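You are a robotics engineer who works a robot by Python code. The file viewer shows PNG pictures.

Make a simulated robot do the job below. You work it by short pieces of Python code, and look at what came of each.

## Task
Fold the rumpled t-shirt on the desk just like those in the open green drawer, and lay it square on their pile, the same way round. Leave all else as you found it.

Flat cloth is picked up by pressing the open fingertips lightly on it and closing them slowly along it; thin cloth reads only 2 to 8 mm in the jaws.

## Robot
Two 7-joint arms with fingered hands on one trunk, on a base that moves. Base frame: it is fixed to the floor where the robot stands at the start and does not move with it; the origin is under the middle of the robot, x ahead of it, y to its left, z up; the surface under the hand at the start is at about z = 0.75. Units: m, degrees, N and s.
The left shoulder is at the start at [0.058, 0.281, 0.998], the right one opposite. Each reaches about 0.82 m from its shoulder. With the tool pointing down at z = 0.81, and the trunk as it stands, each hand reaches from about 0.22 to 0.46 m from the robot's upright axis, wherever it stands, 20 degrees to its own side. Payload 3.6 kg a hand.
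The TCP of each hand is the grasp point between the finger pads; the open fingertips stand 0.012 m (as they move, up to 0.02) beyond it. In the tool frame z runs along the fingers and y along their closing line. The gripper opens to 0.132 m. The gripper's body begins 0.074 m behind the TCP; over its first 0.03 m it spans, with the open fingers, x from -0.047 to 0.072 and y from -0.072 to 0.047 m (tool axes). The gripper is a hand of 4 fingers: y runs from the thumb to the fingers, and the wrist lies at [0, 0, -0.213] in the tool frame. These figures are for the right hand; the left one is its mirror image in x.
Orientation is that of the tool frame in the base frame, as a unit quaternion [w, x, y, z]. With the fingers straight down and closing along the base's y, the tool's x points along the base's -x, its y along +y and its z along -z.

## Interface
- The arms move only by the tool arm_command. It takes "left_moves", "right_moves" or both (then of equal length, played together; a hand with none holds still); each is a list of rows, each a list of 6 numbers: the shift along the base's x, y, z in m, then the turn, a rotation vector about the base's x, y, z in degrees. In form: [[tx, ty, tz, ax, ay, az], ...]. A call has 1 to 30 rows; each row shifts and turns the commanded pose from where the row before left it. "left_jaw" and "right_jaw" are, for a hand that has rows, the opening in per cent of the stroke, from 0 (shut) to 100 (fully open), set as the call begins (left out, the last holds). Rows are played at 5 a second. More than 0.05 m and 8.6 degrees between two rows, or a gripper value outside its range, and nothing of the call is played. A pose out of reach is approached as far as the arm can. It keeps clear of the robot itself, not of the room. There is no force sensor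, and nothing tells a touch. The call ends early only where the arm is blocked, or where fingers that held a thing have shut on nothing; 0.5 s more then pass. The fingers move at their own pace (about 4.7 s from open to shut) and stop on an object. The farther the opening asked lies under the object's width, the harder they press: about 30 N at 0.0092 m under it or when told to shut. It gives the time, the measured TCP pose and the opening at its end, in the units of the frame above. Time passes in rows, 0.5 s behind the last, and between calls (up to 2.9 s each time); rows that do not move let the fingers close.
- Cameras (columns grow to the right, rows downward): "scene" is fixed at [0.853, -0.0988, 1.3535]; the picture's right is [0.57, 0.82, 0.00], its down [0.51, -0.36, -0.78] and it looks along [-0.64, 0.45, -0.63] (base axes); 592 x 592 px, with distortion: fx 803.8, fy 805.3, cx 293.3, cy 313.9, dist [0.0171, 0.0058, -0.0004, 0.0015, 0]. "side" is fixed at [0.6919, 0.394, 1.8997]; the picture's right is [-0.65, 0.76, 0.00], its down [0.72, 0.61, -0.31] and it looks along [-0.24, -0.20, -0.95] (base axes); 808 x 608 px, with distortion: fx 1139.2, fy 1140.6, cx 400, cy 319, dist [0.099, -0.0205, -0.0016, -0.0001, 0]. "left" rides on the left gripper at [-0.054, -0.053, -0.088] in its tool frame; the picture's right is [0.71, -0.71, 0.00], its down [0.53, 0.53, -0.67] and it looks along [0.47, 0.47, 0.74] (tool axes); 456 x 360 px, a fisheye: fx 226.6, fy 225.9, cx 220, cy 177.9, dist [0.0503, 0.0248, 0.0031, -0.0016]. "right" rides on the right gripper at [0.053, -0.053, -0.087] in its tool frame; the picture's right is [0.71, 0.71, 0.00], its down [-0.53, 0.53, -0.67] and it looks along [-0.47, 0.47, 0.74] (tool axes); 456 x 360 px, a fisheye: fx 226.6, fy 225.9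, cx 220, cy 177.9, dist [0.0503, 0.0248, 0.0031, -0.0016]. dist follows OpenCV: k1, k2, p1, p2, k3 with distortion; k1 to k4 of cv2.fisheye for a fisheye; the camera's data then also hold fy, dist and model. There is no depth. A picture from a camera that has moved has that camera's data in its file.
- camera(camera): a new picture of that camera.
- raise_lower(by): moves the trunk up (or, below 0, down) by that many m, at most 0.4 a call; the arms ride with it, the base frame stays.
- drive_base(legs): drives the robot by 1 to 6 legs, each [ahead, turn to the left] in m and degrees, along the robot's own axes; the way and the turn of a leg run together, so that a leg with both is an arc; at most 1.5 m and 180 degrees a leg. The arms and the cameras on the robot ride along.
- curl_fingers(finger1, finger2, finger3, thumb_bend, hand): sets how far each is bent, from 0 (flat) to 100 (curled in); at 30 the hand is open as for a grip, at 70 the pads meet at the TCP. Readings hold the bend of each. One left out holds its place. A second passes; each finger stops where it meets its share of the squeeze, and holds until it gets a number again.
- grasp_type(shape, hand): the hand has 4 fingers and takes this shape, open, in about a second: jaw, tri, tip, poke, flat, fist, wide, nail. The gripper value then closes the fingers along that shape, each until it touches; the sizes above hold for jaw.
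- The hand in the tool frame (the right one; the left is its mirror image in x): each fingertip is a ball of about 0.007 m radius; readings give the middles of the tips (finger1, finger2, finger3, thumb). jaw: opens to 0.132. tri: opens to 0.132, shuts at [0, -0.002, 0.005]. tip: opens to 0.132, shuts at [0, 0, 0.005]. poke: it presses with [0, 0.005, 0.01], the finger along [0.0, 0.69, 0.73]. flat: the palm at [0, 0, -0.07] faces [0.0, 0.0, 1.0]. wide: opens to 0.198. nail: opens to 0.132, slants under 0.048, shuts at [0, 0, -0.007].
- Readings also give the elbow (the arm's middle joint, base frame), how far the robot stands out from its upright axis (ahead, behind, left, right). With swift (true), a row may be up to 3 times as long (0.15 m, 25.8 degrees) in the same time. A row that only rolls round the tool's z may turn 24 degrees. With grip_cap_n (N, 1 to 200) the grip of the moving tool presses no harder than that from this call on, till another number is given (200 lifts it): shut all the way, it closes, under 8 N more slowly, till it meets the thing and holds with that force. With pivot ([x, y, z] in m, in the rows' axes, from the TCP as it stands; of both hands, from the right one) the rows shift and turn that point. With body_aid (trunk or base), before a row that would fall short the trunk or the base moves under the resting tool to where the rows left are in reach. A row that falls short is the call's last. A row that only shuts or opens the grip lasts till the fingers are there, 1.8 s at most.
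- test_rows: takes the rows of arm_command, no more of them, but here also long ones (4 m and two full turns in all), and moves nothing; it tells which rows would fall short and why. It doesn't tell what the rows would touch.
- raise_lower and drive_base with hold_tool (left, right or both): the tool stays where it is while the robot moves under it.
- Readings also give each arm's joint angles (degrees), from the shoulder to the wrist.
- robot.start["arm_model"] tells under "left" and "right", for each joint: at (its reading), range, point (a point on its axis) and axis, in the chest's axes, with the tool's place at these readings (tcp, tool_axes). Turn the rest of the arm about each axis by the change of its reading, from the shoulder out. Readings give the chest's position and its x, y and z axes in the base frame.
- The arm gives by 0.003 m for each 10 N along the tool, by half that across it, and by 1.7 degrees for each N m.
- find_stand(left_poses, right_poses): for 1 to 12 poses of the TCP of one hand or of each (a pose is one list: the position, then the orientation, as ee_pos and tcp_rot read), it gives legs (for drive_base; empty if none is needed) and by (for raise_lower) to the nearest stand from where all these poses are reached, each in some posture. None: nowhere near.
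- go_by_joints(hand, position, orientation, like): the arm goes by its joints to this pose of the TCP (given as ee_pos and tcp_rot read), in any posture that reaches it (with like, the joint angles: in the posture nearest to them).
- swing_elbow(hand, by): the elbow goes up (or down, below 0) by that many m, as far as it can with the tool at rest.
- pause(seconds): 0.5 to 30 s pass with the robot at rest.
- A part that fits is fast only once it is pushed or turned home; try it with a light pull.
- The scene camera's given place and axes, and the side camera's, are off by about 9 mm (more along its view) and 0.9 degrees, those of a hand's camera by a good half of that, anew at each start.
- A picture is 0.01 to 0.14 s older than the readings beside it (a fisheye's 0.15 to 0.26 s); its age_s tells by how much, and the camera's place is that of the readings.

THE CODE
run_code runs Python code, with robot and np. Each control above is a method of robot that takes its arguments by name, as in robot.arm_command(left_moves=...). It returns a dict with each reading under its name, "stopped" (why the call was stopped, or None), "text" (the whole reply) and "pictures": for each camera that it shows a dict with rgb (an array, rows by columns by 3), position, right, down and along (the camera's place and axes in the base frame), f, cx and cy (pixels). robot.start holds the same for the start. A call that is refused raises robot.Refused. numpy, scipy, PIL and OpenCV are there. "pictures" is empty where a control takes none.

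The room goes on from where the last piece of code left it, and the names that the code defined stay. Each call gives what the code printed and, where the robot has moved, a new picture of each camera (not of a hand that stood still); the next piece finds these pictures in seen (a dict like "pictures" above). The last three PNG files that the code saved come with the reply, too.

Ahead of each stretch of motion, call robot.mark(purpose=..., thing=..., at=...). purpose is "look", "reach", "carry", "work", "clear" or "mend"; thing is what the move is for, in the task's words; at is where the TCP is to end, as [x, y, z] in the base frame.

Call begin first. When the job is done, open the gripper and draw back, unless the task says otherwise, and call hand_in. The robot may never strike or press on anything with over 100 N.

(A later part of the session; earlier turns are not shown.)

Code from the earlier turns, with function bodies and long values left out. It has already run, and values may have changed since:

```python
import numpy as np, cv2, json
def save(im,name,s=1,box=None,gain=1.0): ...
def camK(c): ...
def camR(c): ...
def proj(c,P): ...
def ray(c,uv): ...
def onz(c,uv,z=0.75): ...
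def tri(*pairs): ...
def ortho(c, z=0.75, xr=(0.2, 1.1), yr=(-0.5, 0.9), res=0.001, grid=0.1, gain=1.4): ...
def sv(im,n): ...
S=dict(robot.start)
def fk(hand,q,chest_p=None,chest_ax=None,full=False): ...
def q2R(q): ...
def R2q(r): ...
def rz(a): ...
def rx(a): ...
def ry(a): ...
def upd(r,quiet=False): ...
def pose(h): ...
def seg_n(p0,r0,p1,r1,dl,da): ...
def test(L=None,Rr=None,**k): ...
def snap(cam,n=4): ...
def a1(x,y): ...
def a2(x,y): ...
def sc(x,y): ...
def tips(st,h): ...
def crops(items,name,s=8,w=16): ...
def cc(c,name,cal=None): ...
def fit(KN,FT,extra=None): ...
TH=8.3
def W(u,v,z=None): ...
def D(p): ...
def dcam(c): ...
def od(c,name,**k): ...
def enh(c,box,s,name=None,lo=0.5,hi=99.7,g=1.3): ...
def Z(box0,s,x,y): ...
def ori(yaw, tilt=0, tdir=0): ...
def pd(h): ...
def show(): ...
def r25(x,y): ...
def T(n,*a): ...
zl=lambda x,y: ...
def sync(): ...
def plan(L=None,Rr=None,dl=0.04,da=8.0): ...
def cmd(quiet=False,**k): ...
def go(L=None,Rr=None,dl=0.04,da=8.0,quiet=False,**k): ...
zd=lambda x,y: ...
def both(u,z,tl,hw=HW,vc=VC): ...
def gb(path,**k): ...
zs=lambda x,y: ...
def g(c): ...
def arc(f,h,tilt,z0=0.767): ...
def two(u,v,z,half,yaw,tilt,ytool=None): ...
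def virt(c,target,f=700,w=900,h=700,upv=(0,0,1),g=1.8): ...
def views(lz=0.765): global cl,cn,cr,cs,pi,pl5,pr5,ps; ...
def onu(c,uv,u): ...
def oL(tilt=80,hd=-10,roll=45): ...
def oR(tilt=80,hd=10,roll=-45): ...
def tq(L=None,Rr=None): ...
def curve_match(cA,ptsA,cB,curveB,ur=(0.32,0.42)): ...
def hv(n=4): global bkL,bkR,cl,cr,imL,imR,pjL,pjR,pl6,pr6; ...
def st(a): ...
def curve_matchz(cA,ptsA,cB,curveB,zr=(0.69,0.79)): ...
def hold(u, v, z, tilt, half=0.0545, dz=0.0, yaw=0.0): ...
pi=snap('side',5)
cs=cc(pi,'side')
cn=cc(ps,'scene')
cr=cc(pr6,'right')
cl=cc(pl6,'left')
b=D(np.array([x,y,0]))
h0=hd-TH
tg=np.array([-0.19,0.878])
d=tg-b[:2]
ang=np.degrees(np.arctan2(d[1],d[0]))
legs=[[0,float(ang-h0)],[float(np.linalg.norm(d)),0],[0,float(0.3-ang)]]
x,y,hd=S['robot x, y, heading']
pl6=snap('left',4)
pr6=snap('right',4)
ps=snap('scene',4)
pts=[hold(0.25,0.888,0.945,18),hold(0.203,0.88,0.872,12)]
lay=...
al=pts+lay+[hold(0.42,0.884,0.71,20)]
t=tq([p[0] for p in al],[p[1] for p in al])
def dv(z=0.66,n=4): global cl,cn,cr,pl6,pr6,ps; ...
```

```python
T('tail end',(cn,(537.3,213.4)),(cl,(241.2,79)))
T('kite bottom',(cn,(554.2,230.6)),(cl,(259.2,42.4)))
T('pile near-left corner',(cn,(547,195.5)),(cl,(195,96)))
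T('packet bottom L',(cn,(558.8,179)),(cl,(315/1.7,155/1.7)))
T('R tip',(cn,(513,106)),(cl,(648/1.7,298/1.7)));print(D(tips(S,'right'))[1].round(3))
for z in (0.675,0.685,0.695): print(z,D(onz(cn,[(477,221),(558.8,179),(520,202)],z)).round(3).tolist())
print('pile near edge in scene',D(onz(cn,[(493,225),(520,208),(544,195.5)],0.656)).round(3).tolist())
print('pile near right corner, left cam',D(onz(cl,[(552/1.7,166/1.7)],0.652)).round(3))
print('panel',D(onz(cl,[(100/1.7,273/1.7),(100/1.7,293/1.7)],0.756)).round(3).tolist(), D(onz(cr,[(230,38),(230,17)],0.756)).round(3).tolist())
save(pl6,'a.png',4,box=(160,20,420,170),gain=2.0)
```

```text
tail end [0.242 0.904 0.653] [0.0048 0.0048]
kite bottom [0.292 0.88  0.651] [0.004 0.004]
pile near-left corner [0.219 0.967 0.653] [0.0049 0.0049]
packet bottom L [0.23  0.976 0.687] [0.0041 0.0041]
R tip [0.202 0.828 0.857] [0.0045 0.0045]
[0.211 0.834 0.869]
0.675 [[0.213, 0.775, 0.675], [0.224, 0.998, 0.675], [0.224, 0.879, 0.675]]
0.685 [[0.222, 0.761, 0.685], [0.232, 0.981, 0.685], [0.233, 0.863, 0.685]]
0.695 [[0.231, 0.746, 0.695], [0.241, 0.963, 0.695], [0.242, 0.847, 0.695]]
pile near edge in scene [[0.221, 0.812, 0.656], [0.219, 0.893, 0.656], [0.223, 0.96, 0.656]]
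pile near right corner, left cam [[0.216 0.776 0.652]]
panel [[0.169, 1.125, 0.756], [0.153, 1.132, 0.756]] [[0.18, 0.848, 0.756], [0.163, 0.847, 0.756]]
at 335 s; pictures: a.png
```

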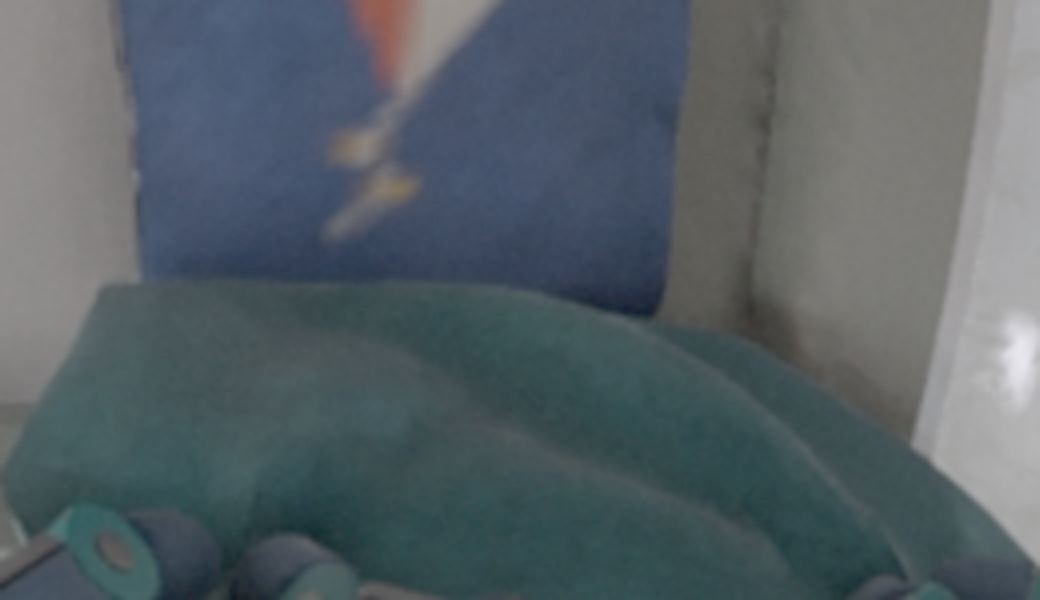

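```python
show()
lay=[hold(0.199,0.8795,0.843,12),hold(0.226,0.880,0.829,12),hold(0.261,0.881,0.807,12),hold(0.297,0.882,0.778,12)]
t=tq([p[0] for p in lay],[p[1] for p in lay]);print(t)
if t.startswith('every'):
    robot.mark(purpose='carry',thing='folded t-shirt onto the pile in the green drawer',at=[float(x) for x in W(0.383,0.938,0.692)])
    r=go([p[0] for p in lay],[p[1] for p in lay],dl=0.009,da=4)
    dv(0.66); show()
```

```text
left [0.2024 0.9343 0.872 ] w 0.0 [66.0, 64.0, 64.0, 69.0] [[0.213, 0.944, 0.867], [0.194, 0.945, 0.862], [0.194, 0.924, 0.863], [0.209, 0.928, 0.867]]
right [0.2019 0.8261 0.8722] w 0.0 [67.0, 66.0, 65.0, 69.0] [[0.196, 0.834, 0.866], [0.211, 0.834, 0.869], [0.213, 0.817, 0.865], [0.197, 0.821, 0.865]]
every row is in reach
t 338.9
  left [0.2962 0.9358 0.7782] err mm [-0.8 -0.7  0.2] deg 0.2 w 0.0 [66.0, 64.0, 64.0, 69.0] q [119.5, 27.1, -111.1, 93.4, -77.1, 52.4, 38.8]
  right [0.2961 0.8271 0.7778] err mm [-0.9 -0.4 -0.2] deg 0.1 w 0.0 [67.0, 66.0, 65.0, 69.0] q [78.8, 42.6, -64.1, 105.7, 73.1, -84.3, 30.2]
left [0.2962 0.9358 0.7782] w 0.0 [66.0, 64.0, 64.0, 69.0] [[0.307, 0.945, 0.773], [0.287, 0.946, 0.768], [0.288, 0.925, 0.769], [0.303, 0.929, 0.773]]
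right [0.2961 0.8271 0.7778] w 0.0 [67.0, 66.0, 65.0, 69.0] [[0.29, 0.835, 0.772], [0.305, 0.835, 0.775], [0.308, 0.818, 0.772], [0.292, 0.822, 0.77]]
at 339 s; pictures: scene, right, left, side, a.png, b.png, c.png
```

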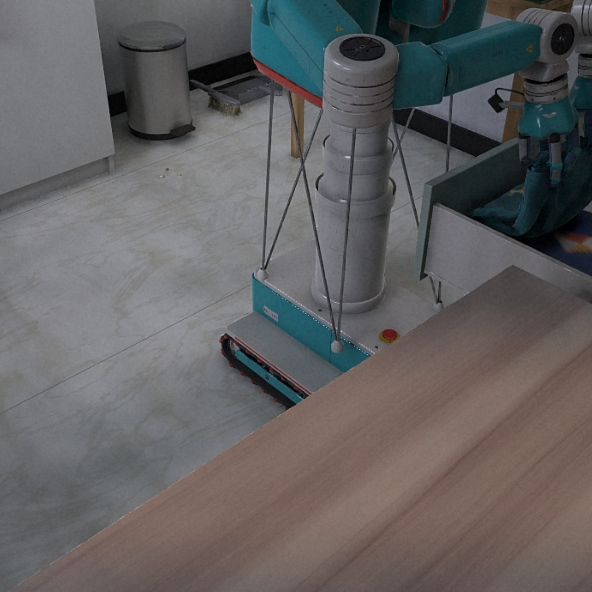

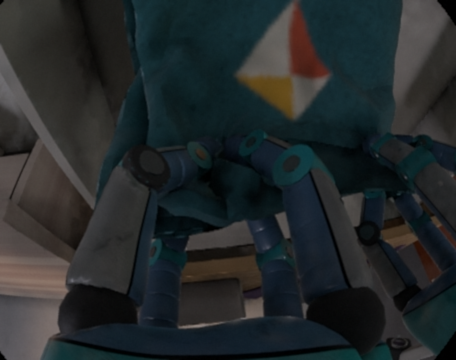

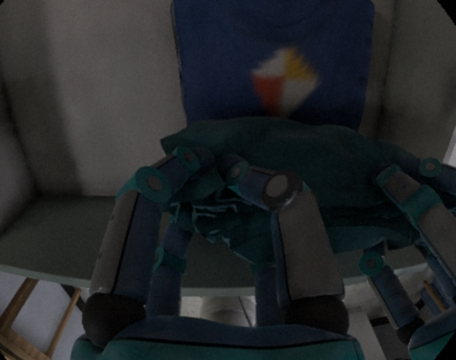

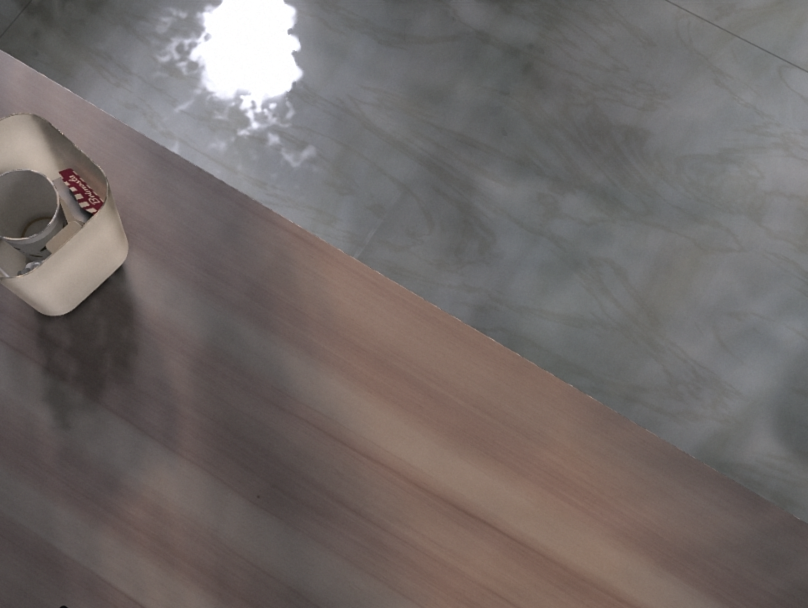

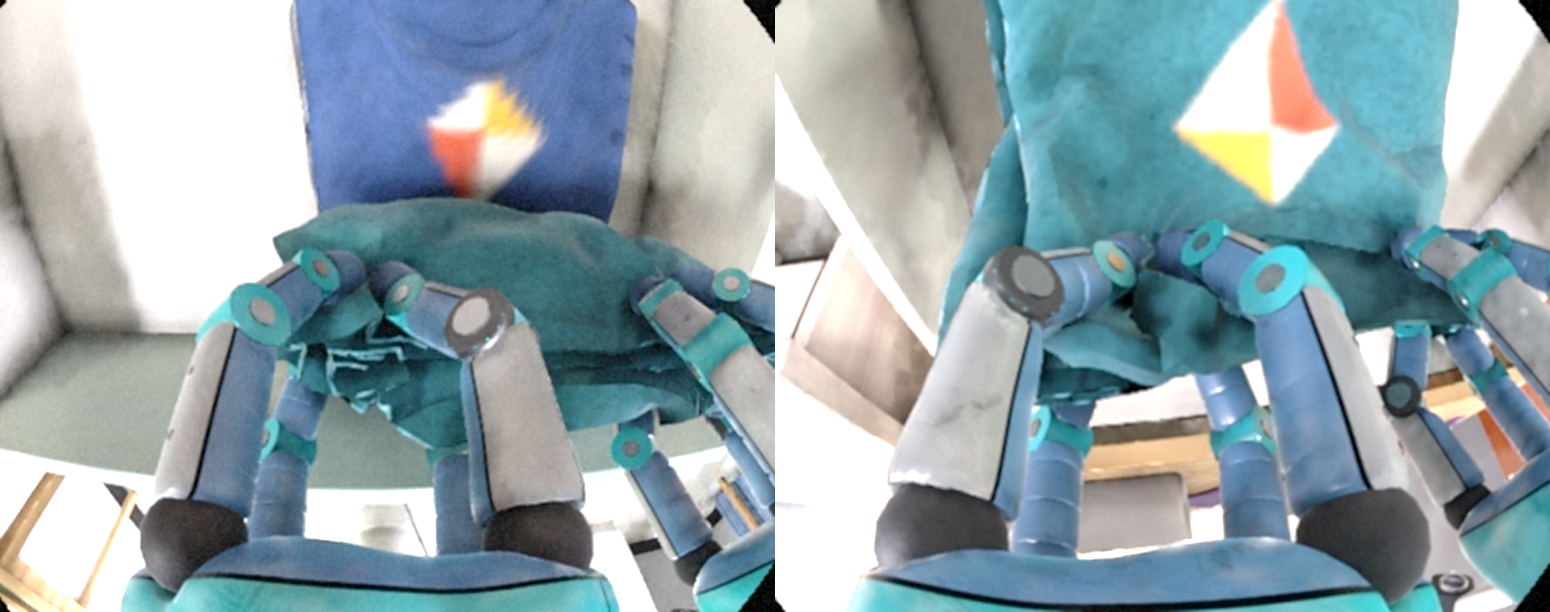

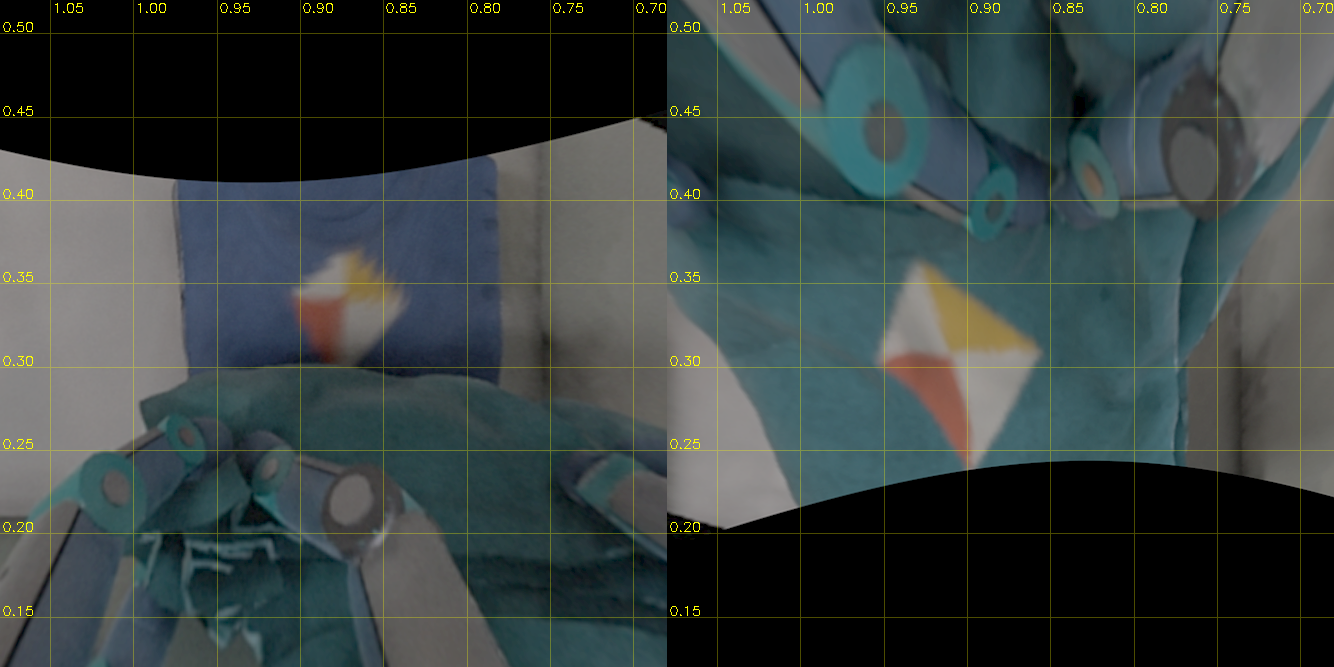

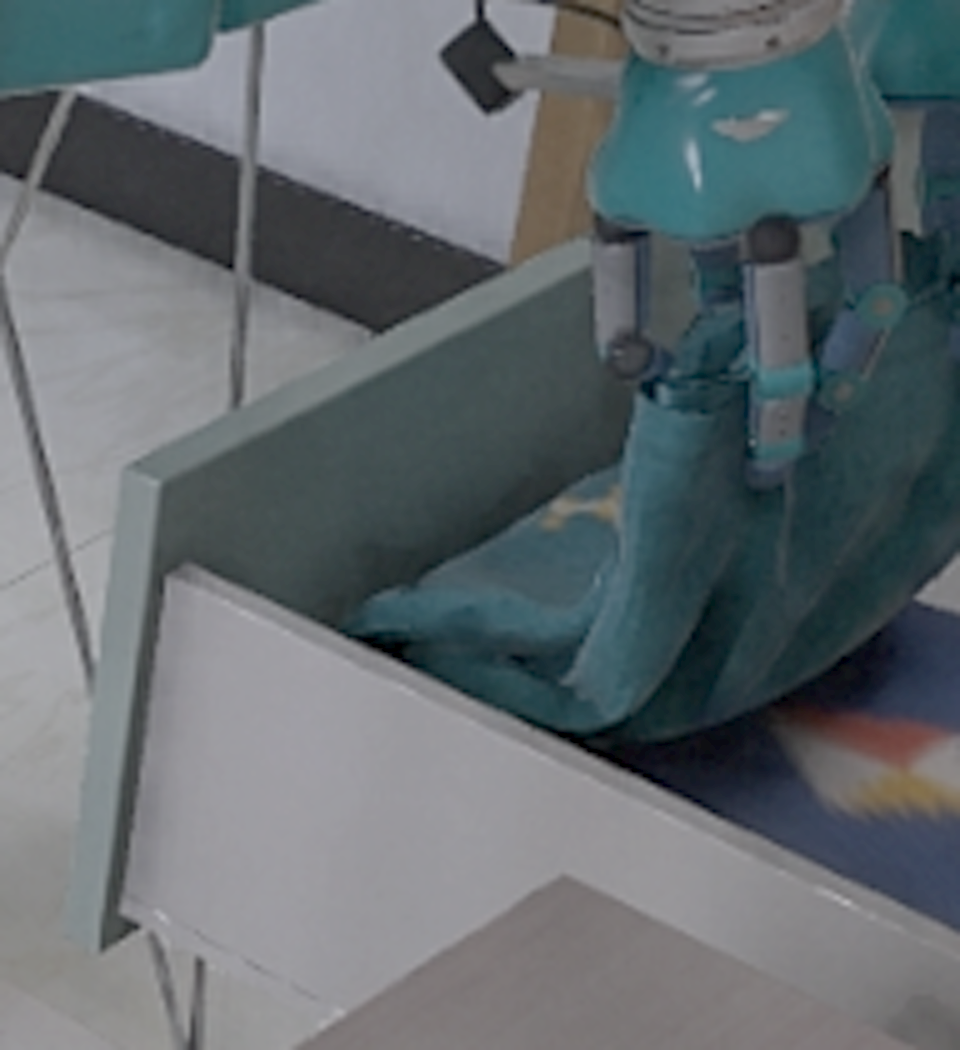

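```python
for z in (0.675,0.685,0.695): print(z,D(onz(cn,[(470,215),(486,204),(500,196),(520,184)],z)).round(3).tolist())
lay=[hold(0.335,0.883,0.745,12),hold(0.366,0.8835,0.714,12),hold(0.384,0.884,0.696,12)]
t=tq([p[0] for p in lay],[p[1] for p in lay]);print(t)
if t.startswith('every'):
    r=go([p[0] for p in lay],[p[1] for p in lay],dl=0.008,da=4)
    dv(0.66); show()
```

```text
0.675 [[0.194, 0.782, 0.675], [0.19, 0.831, 0.675], [0.19, 0.871, 0.675], [0.188, 0.932, 0.675]]
0.685 [[0.203, 0.767, 0.685], [0.199, 0.816, 0.685], [0.199, 0.855, 0.685], [0.197, 0.915, 0.685]]
0.695 [[0.212, 0.753, 0.695], [0.208, 0.8, 0.695], [0.208, 0.839, 0.695], [0.207, 0.898, 0.695]]
every row is in reach
t 343.0
  left [0.3826 0.9374 0.6962] err mm [-1.4 -1.1  0.2] deg 0.2 w 0.0003 [66.0, 64.0, 64.0, 69.0] q [104.5, 17.6, -111.2, 65.1, -76.2, 52.3, 20.8]
  right [0.3823 0.8292 0.6965] err mm [-1.7 -0.3  0.5] deg 0.3 w 0.0 [67.0, 66.0, 65.0, 69.0] q [76.1, 32.8, -68.3, 78.4, 69.9, -73.5, 13.1]
left [0.3826 0.9374 0.6962] w 0.0003 [66.0, 64.0, 64.0, 69.0] [[0.393, 0.947, 0.691], [0.374, 0.948, 0.686], [0.374, 0.927, 0.687], [0.389, 0.931, 0.691]]
right [0.3823 0.8292 0.6965] w 0.0 [67.0, 66.0, 65.0, 69.0] [[0.377, 0.837, 0.69], [0.391, 0.838, 0.693], [0.394, 0.821, 0.69], [0.378, 0.824, 0.689]]
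at 344 s; pictures: scene, right, left, side, a.png, b.png, c.png
```

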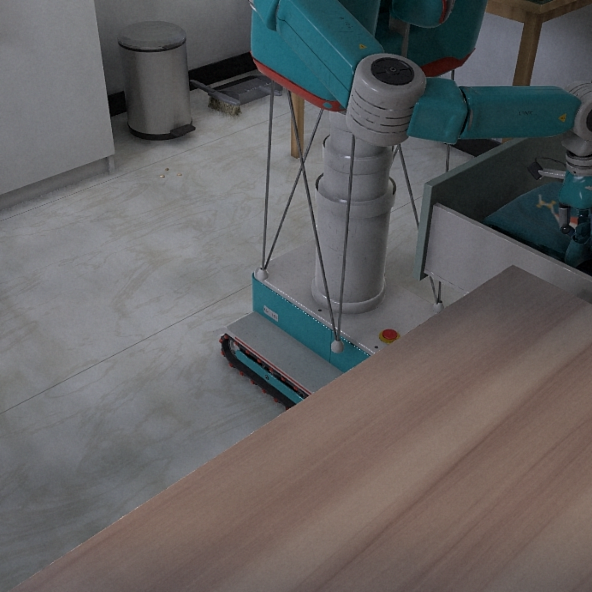

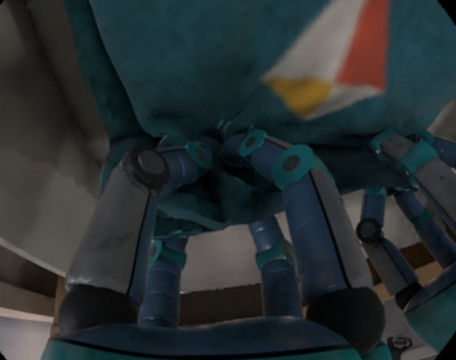

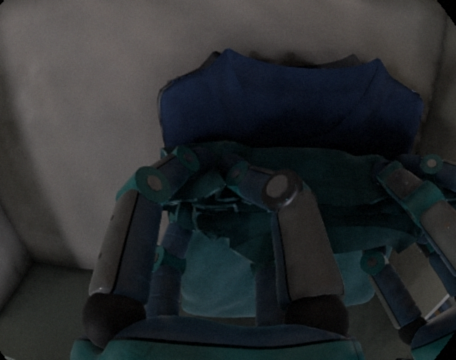

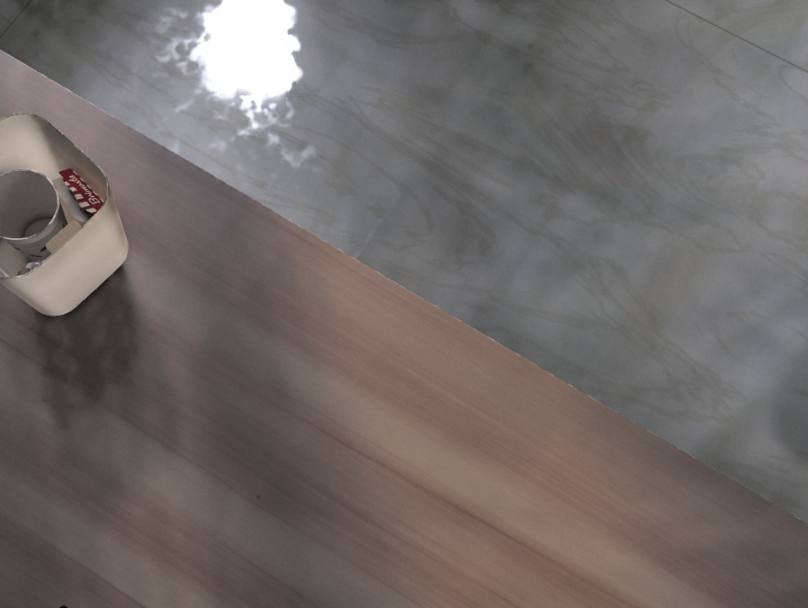

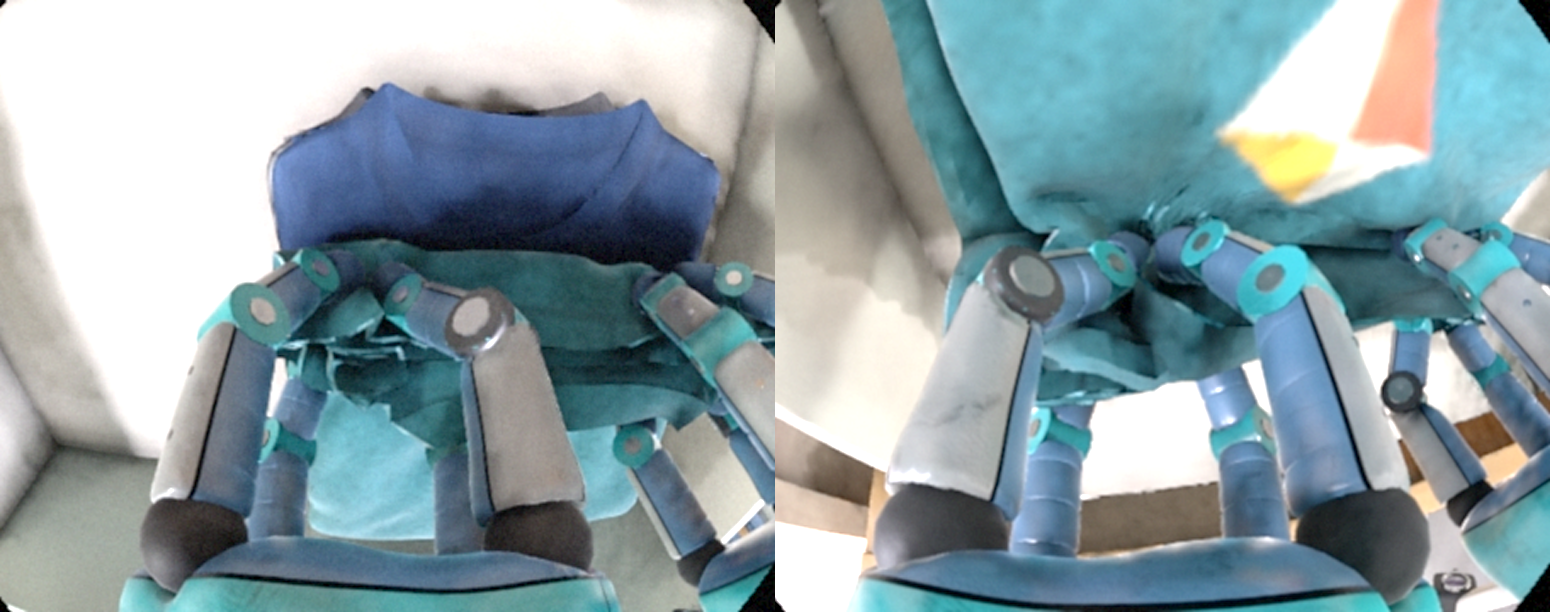

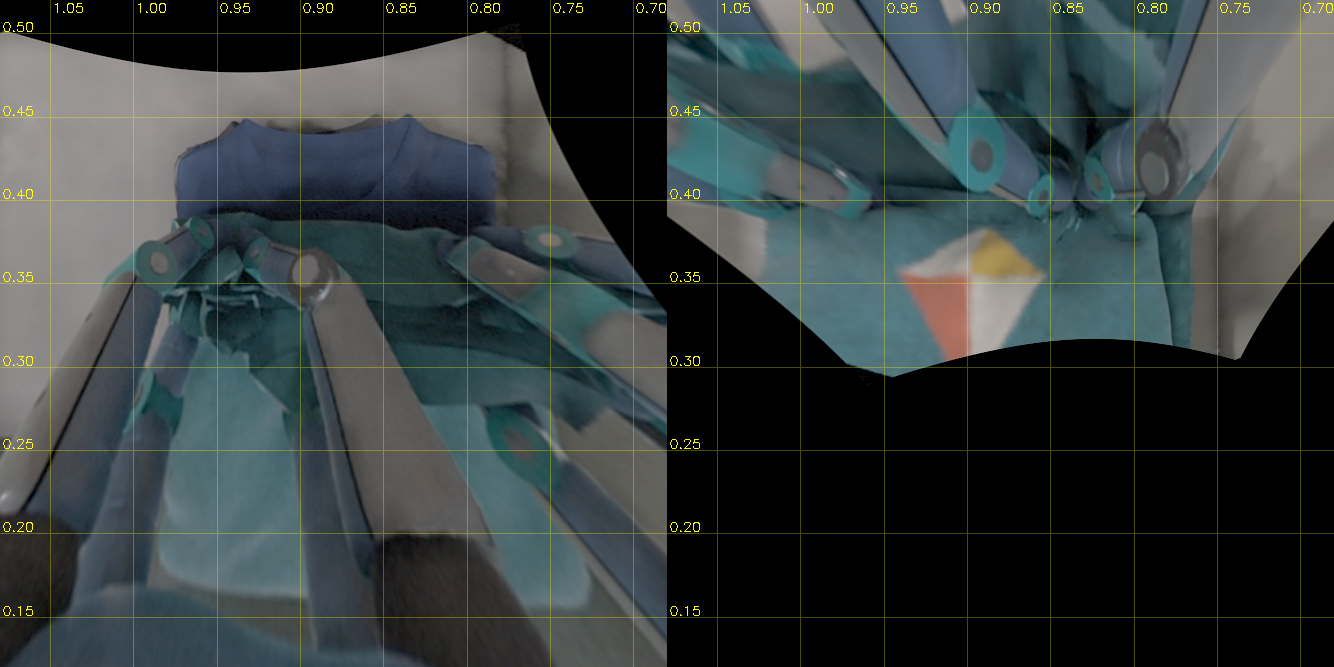

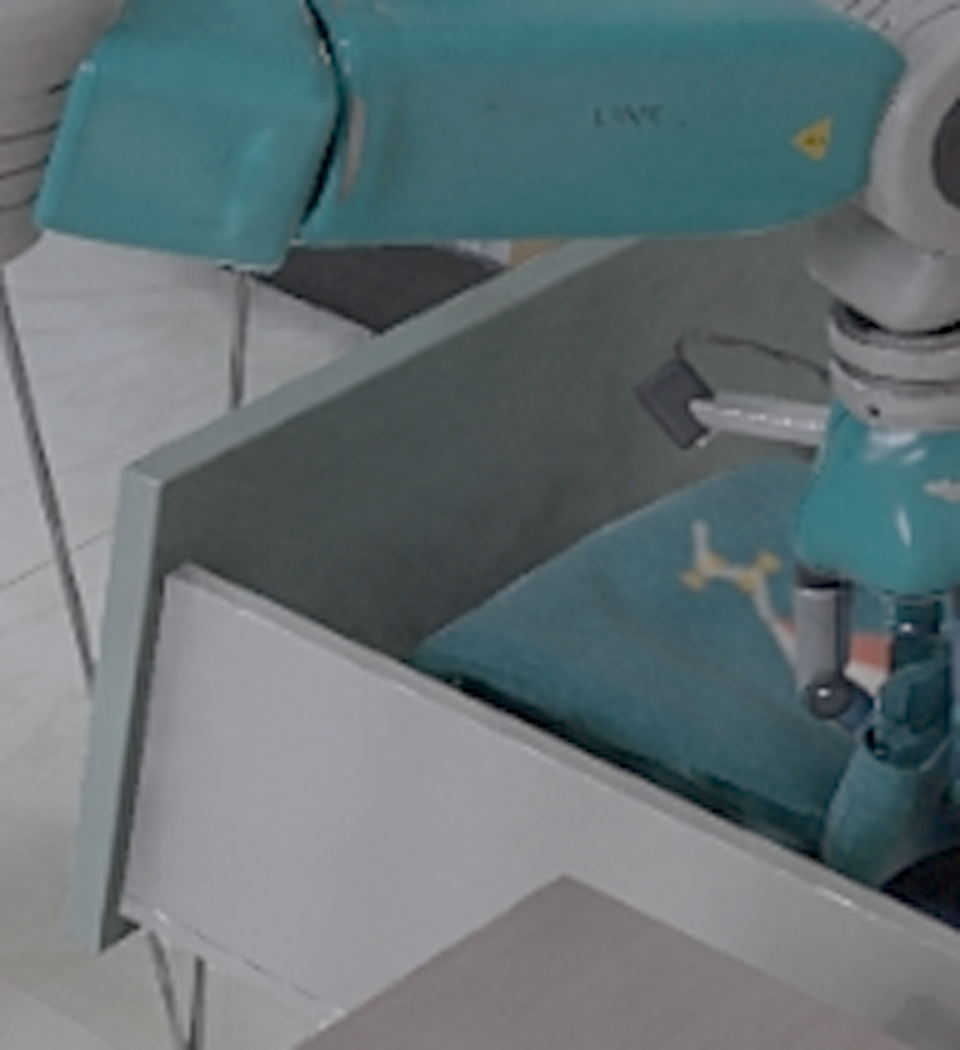

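```python
rel=[hold(0.396,0.884,0.700,17),hold(0.410,0.884,0.710,22)]
t=tq([p[0] for p in rel],[p[1] for p in rel]);print(t)
# clearance of the left camera housing to the cabinet's top edge
for p in rel: print(D(p[0][0]+p[0][1].apply([[-0.068,-0.068,-0.078],[-0.068,-0.068,-0.105]])).round(3).tolist())
if t.startswith('every'):
    robot.mark(purpose='clear',thing='folded t-shirt on the pile',at=[float(x) for x in W(0.41,0.938,0.71)])
    r=upd(robot.curl_fingers(finger1=18,finger2=61,finger3=61,thumb_bend=41,hand='left'),quiet=True)
    r=upd(robot.curl_fingers(finger1=61,finger2=41,finger3=24,thumb_bend=61,hand='right'),quiet=True)
    r=go([p[0] for p in rel],[p[1] for p in rel],dl=0.004,da=1.5)
    dv(0.672); show()
```

```text
every row is in reach
[[0.465, 0.941, 0.803], [0.457, 0.942, 0.828]]
[[0.47, 0.941, 0.818], [0.46, 0.942, 0.843]]
t 349.6
  left [0.4092 0.9375 0.7092] err mm [-0.8 -1.  -0.8] deg 0.3 w 0.0857 [18.0, 61.0, 61.0, 43.0] q [107.8, 17.5, -115.6, 68.4, -85.5, 45.9, 30.7]
  right [0.4094 0.8285 0.7104] err mm [-0.6 -1.   0.4] deg 0.3 w 0.0153 [61.0, 41.0, 25.0, 61.0] q [76.4, 34.1, -69.1, 81.6, 60.5, -69.0, 17.1]
left [0.4092 0.9375 0.7092] w 0.0857 [18.0, 61.0, 61.0, 43.0] [[0.465, 0.997, 0.731], [0.397, 0.953, 0.699], [0.397, 0.922, 0.699], [0.446, 0.898, 0.721]]
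right [0.4094 0.8285 0.7104] w 0.0153 [61.0, 41.0, 25.0, 61.0] [[0.396, 0.843, 0.702], [0.443, 0.868, 0.725], [0.465, 0.775, 0.724], [0.399, 0.814, 0.699]]
at 352 s; pictures: scene, right, left, side, a.png, b.png, c.png
```

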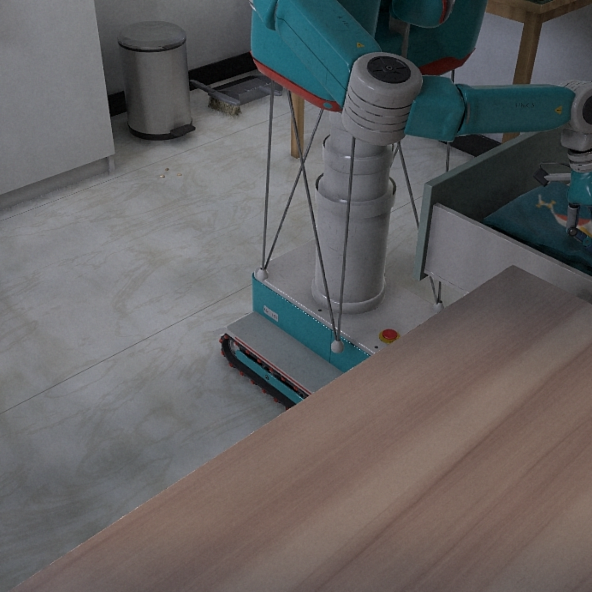

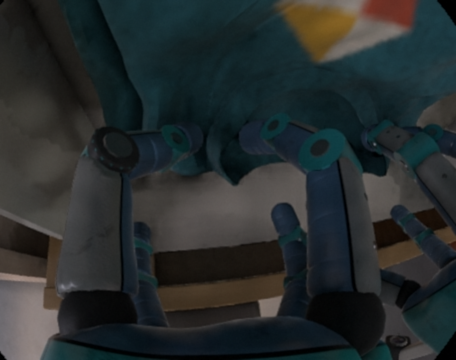

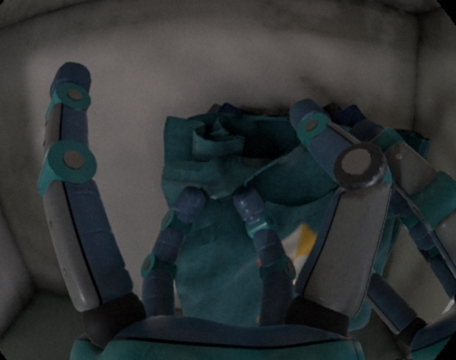

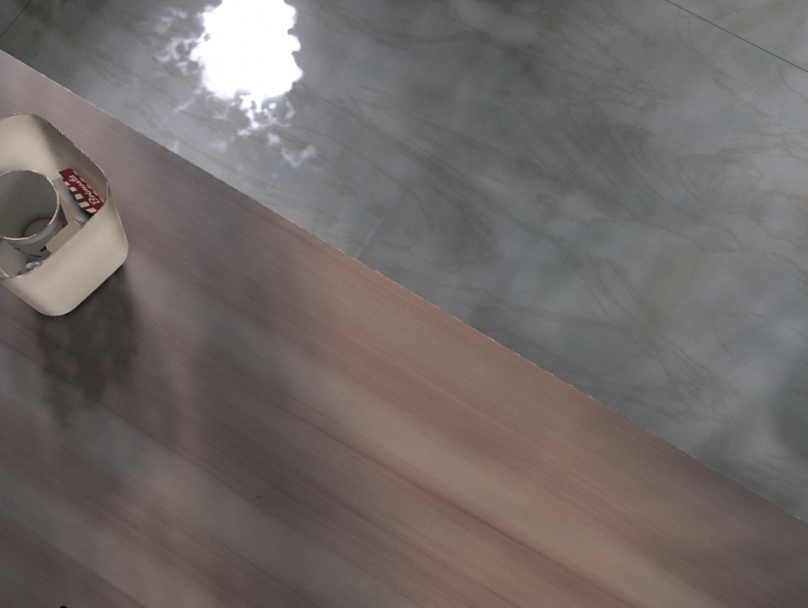

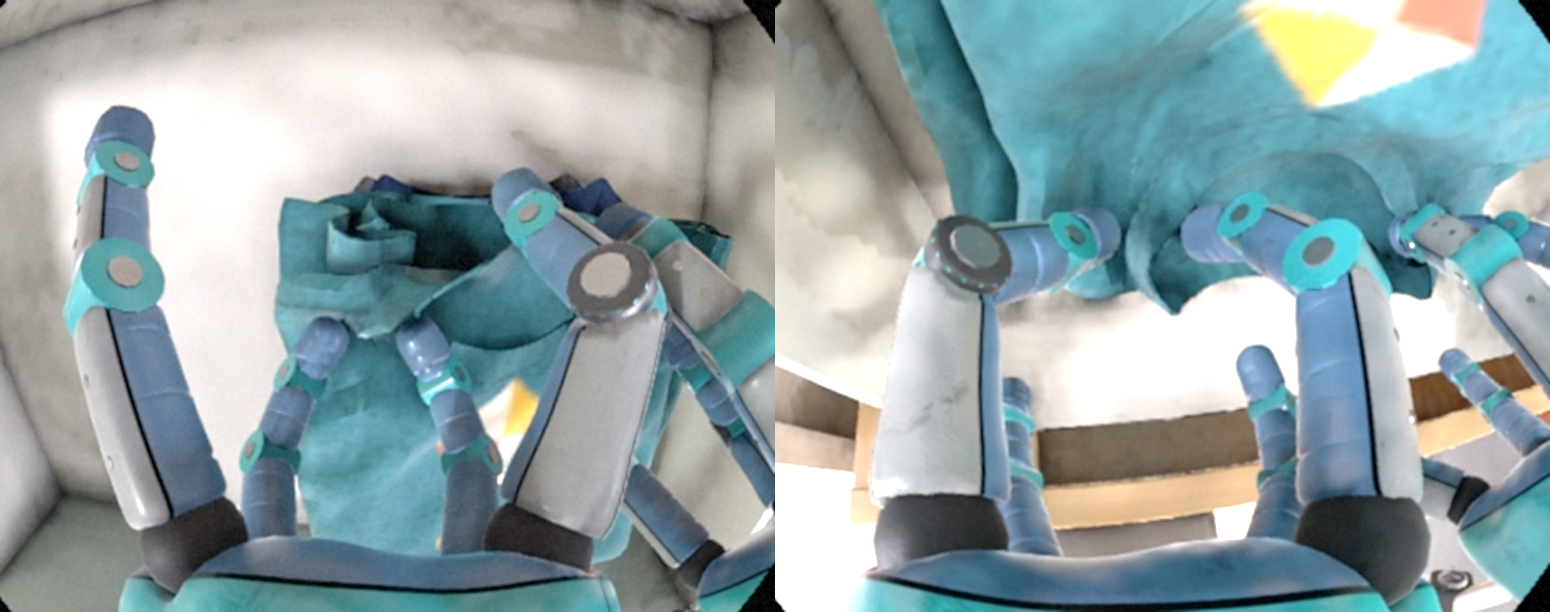

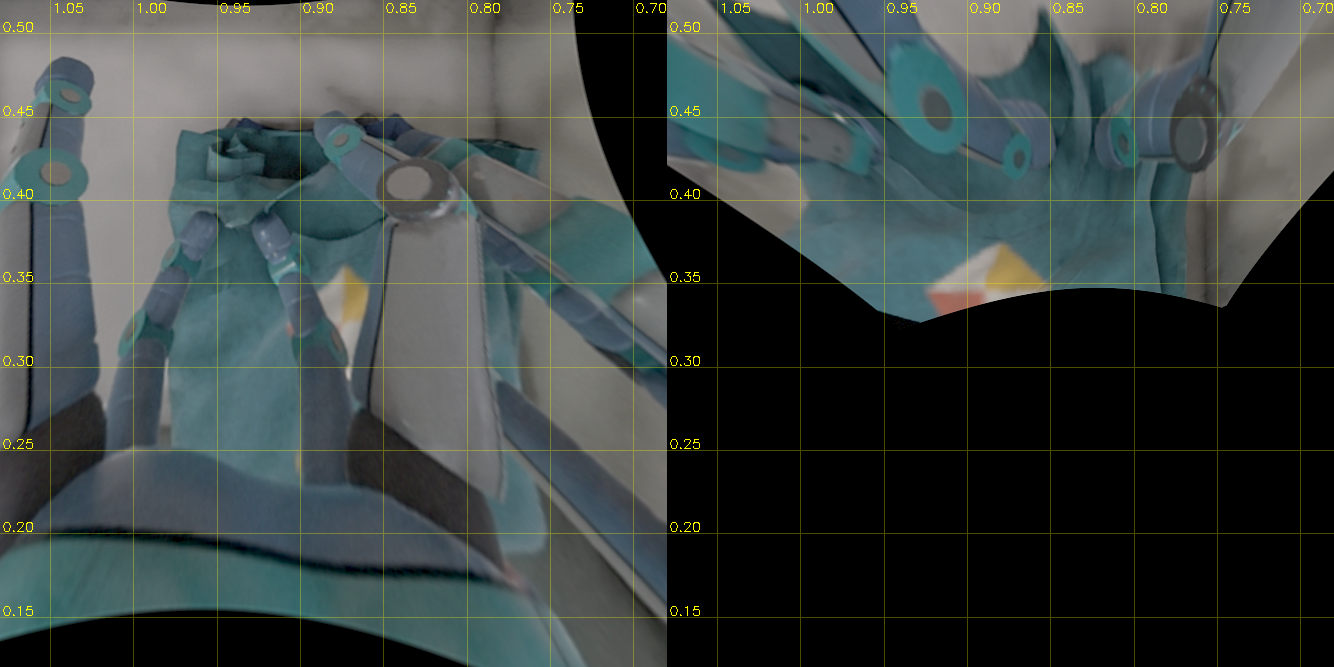

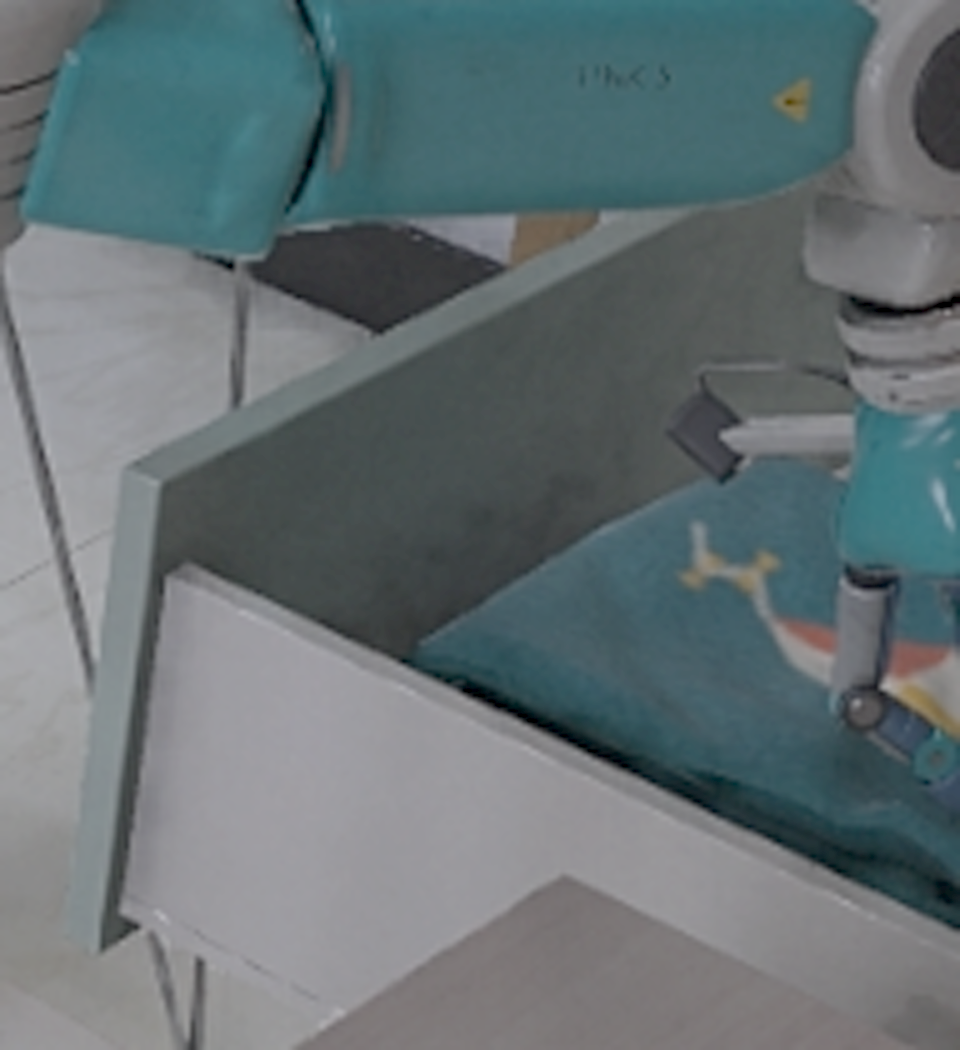

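```python
pl6=snap('left',10);pr6=snap('right',10);cl=cc(pl6,'left');cr=cc(pr6,'right')
print(D(cl['position']).round(3),D(cr['position']).round(3))
imL,pjL,bkL=virt(cl,W(0.41,0.89,0.68),f=800,w=1300,h=750,upv=W(1,0,0),g=2.2)
imR,pjR,bkR=virt(cr,W(0.41,0.875,0.685),f=700,w=1300,h=750,g=2.2)
def st2(a,p=97):
    a=a.astype(float);lo,hi=np.percentile(a,1),np.percentile(a,p);return (255*np.clip((a-lo)/(hi-lo),0,1)).astype(np.uint8)
sv(st2(imL),'a.png');sv(st2(imR),'b.png')
```

```text
[0.451 0.94  0.819] [0.315 0.816 0.762]
at 352 s; pictures: a.png, b.png
```

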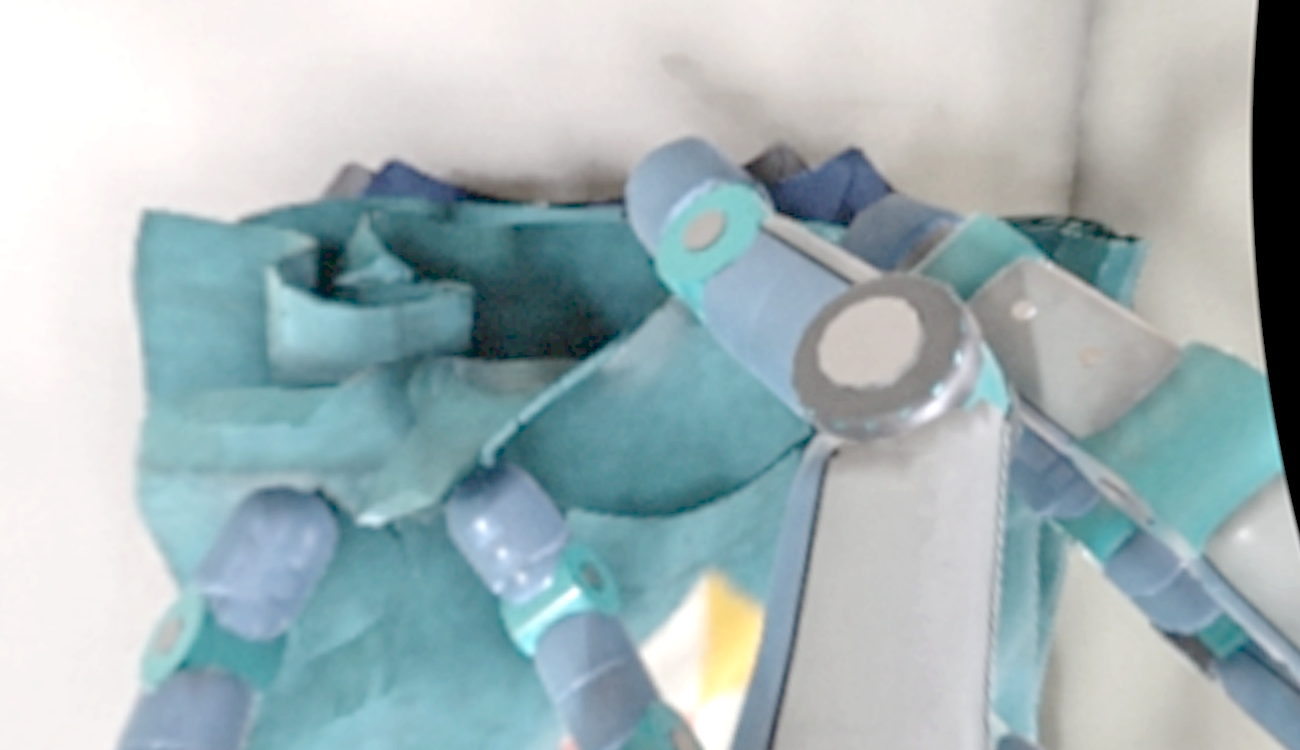

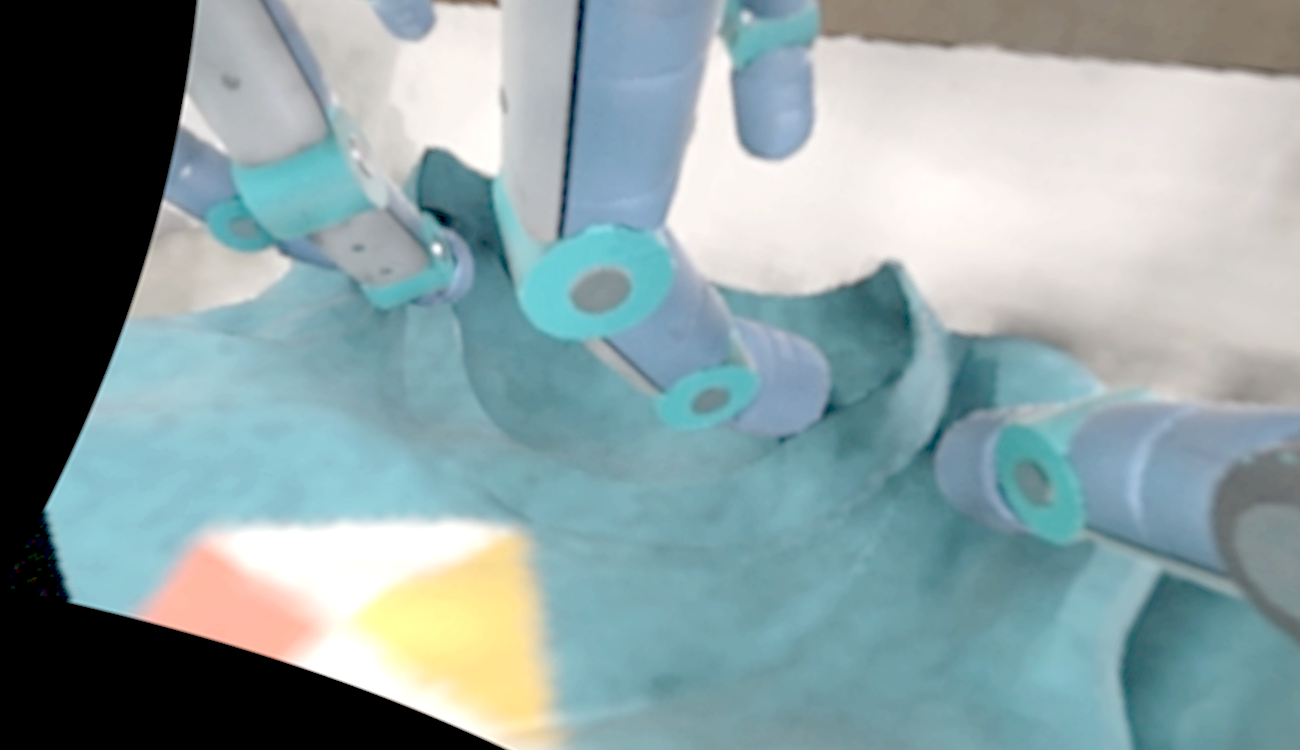

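```python
for q in [(488,458),(370,522),(560,385)]:
    T('L neck pt %s'%(q,),(cl,bkL(q)),(cr,bkR((432,150))))
for z in (0.69,0.70,0.71): print(z,'R neck pt',D(onz(cr,[bkR((893,262))],z)).round(3),'back collar',D(onz(cr,[bkR((790,296))],z)).round(3),D(onz(cl,[bkL((670,300))],z)).round(3))
T('kite top',(cl,bkL((712,570))),(cr,bkR((528,528))))
for z in (0.67,0.68,0.69): print(z,D(onz(cl,[bkL(p) for p in [(143,211),(550,205),(1143,242),(140,468),(250,390)]],z)).round(3).tolist())
print('pile necks',D(onz(cl,[bkL((393,160)),bkL((855,149))],0.648)).round(3).tolist())
# cabinet rail
for p in [(210,291),(210,312)]: print([onu(cr,p,u).round(3).tolist() for u in (0.497,)])
```

```text
L neck pt (488, 458) [0.412 0.927 0.719] [0.0005 0.0005]
L neck pt (370, 522) [0.411 0.937 0.72 ] [0.0069 0.0069]
L neck pt (560, 385) [0.416 0.921 0.72 ] [0.0071 0.0071]
0.69 R neck pt [[0.474 0.847 0.69 ]] back collar [[0.445 0.861 0.69 ]] [[0.426 0.89  0.69 ]]
0.7 R neck pt [[0.452 0.843 0.7  ]] back collar [[0.427 0.855 0.7  ]] [[0.428 0.894 0.7  ]]
0.71 R neck pt [[0.43  0.839 0.71 ]] back collar [[0.409 0.849 0.71 ]] [[0.43  0.898 0.71 ]]
kite top [0.368 0.874 0.681] [0.0027 0.0027]
0.67 [[0.442, 0.972, 0.67], [0.442, 0.906, 0.67], [0.429, 0.755, 0.67], [0.399, 0.979, 0.67], [0.411, 0.96, 0.67]]
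0.68 [[0.443, 0.97, 0.68], [0.442, 0.908, 0.68], [0.431, 0.767, 0.68], [0.403, 0.976, 0.68], [0.414, 0.959, 0.68]]
0.69 [[0.443, 0.968, 0.69], [0.443, 0.911, 0.69], [0.432, 0.78, 0.69], [0.406, 0.973, 0.69], [0.417, 0.957, 0.69]]
pile necks [[0.45, 0.932, 0.648], [0.452, 0.826, 0.648]]
[[0.497, 0.821, 0.767]]
[[0.497, 0.819, 0.783]]
at 352 s; pictures: none, as the robot has not moved
```

```python
stk=[hold(0.425,0.884,0.706,23,half=0.0555),hold(0.446,0.884,0.704,25,half=0.057),hold(0.445,0.884,0.722,25,half=0.057),hold(0.43,0.884,0.75,25,half=0.06)]
t=tq([p[0] for p in stk],[p[1] for p in stk]);print(t)
for p in stk: print(D(p[0][0]+p[0][1].apply([[-0.068,-0.068,-0.078],[0,-0.062,-0.03],[0,-0.052,0.005]])).round(3).tolist())
if t.startswith('every'):
    robot.mark(purpose='work',thing='collar of the folded t-shirt: smooth it flat',at=[float(x) for x in W(0.446,0.941,0.704)])
    r=upd(robot.curl_fingers(finger1=44,hand='left'),quiet=True)
    r=upd(robot.curl_fingers(finger3=44,hand='right'),quiet=True)
    r=go([p[0] for p in stk[:2]],[p[1] for p in stk[:2]],dl=0.005,da=2)
    robot.mark(purpose='clear',thing='folded t-shirt on the pile',at=[float(x) for x in W(0.43,0.944,0.75)])
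    r=go([p[0] for p in stk[2:]],[p[1] for p in stk[2:]],dl=0.009,da=2)
    dv(0.678,6); show()
    imL,pjL,bkL=virt(cl,W(0.41,0.89,0.68),f=1000,w=1300,h=750,upv=W(1,0,0),g=2.2)
    imR,pjR,bkR=virt(cr,W(0.42,0.875,0.68),f=800,w=1300,h=750,g=2.2)
    sv(st2(imL),'a.png');sv(st2(imR),'c.png')
```

```text
every row is in reach
[[0.483, 0.942, 0.815], [0.453, 0.896, 0.752], [0.46, 0.902, 0.717]]
[[0.5, 0.943, 0.815], [0.472, 0.898, 0.751], [0.481, 0.904, 0.716]]
[[0.499, 0.943, 0.833], [0.471, 0.898, 0.769], [0.48, 0.904, 0.734]]
[[0.484, 0.946, 0.861], [0.456, 0.901, 0.797], [0.465, 0.907, 0.762]]
t 357.0
  left [0.4454 0.94   0.7036] err mm [-0.6 -1.  -0.4] deg 0.2 w 0.0588 [44.0, 61.0, 61.0, 43.0] q [104.5, 14.7, -115.2, 58.5, -85.7, 45.2, 25.2]
  right [0.445  0.8269 0.7045] err mm [-1.  -0.1  0.5] deg 0.1 w 0.0153 [61.0, 41.0, 44.0, 61.0] q [76.8, 31.1, -68.9, 72.7, 59.1, -64.7, 12.1]
t 359.1
  left [0.4303 0.9432 0.7493] err mm [ 0.3 -0.8 -0.7] deg 0.2 w 0.0588 [44.0, 61.0, 61.0, 43.0] q [111.4, 19.3, -116.1, 68.2, -84.0, 46.0, 28.8]
  right [0.4296 0.8233 0.7499] err mm [-0.4 -0.7 -0.1] deg 0.1 w 0.0153 [61.0, 41.0, 44.0, 61.0] q [79.7, 35.6, -68.1, 81.0, 61.6, -69.4, 15.6]
left [0.4303 0.9432 0.7493] w 0.0588 [44.0, 61.0, 61.0, 43.0] [[0.465, 0.978, 0.759], [0.418, 0.958, 0.738], [0.418, 0.927, 0.738], [0.466, 0.904, 0.763]]
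right [0.4296 0.8233 0.7499] w 0.0153 [61.0, 41.0, 44.0, 61.0] [[0.417, 0.838, 0.74], [0.463, 0.863, 0.766], [0.467, 0.789, 0.756], [0.42, 0.809, 0.738]]
at 359 s; pictures: scene, right, left, side, b.png, a.png, c.png
```

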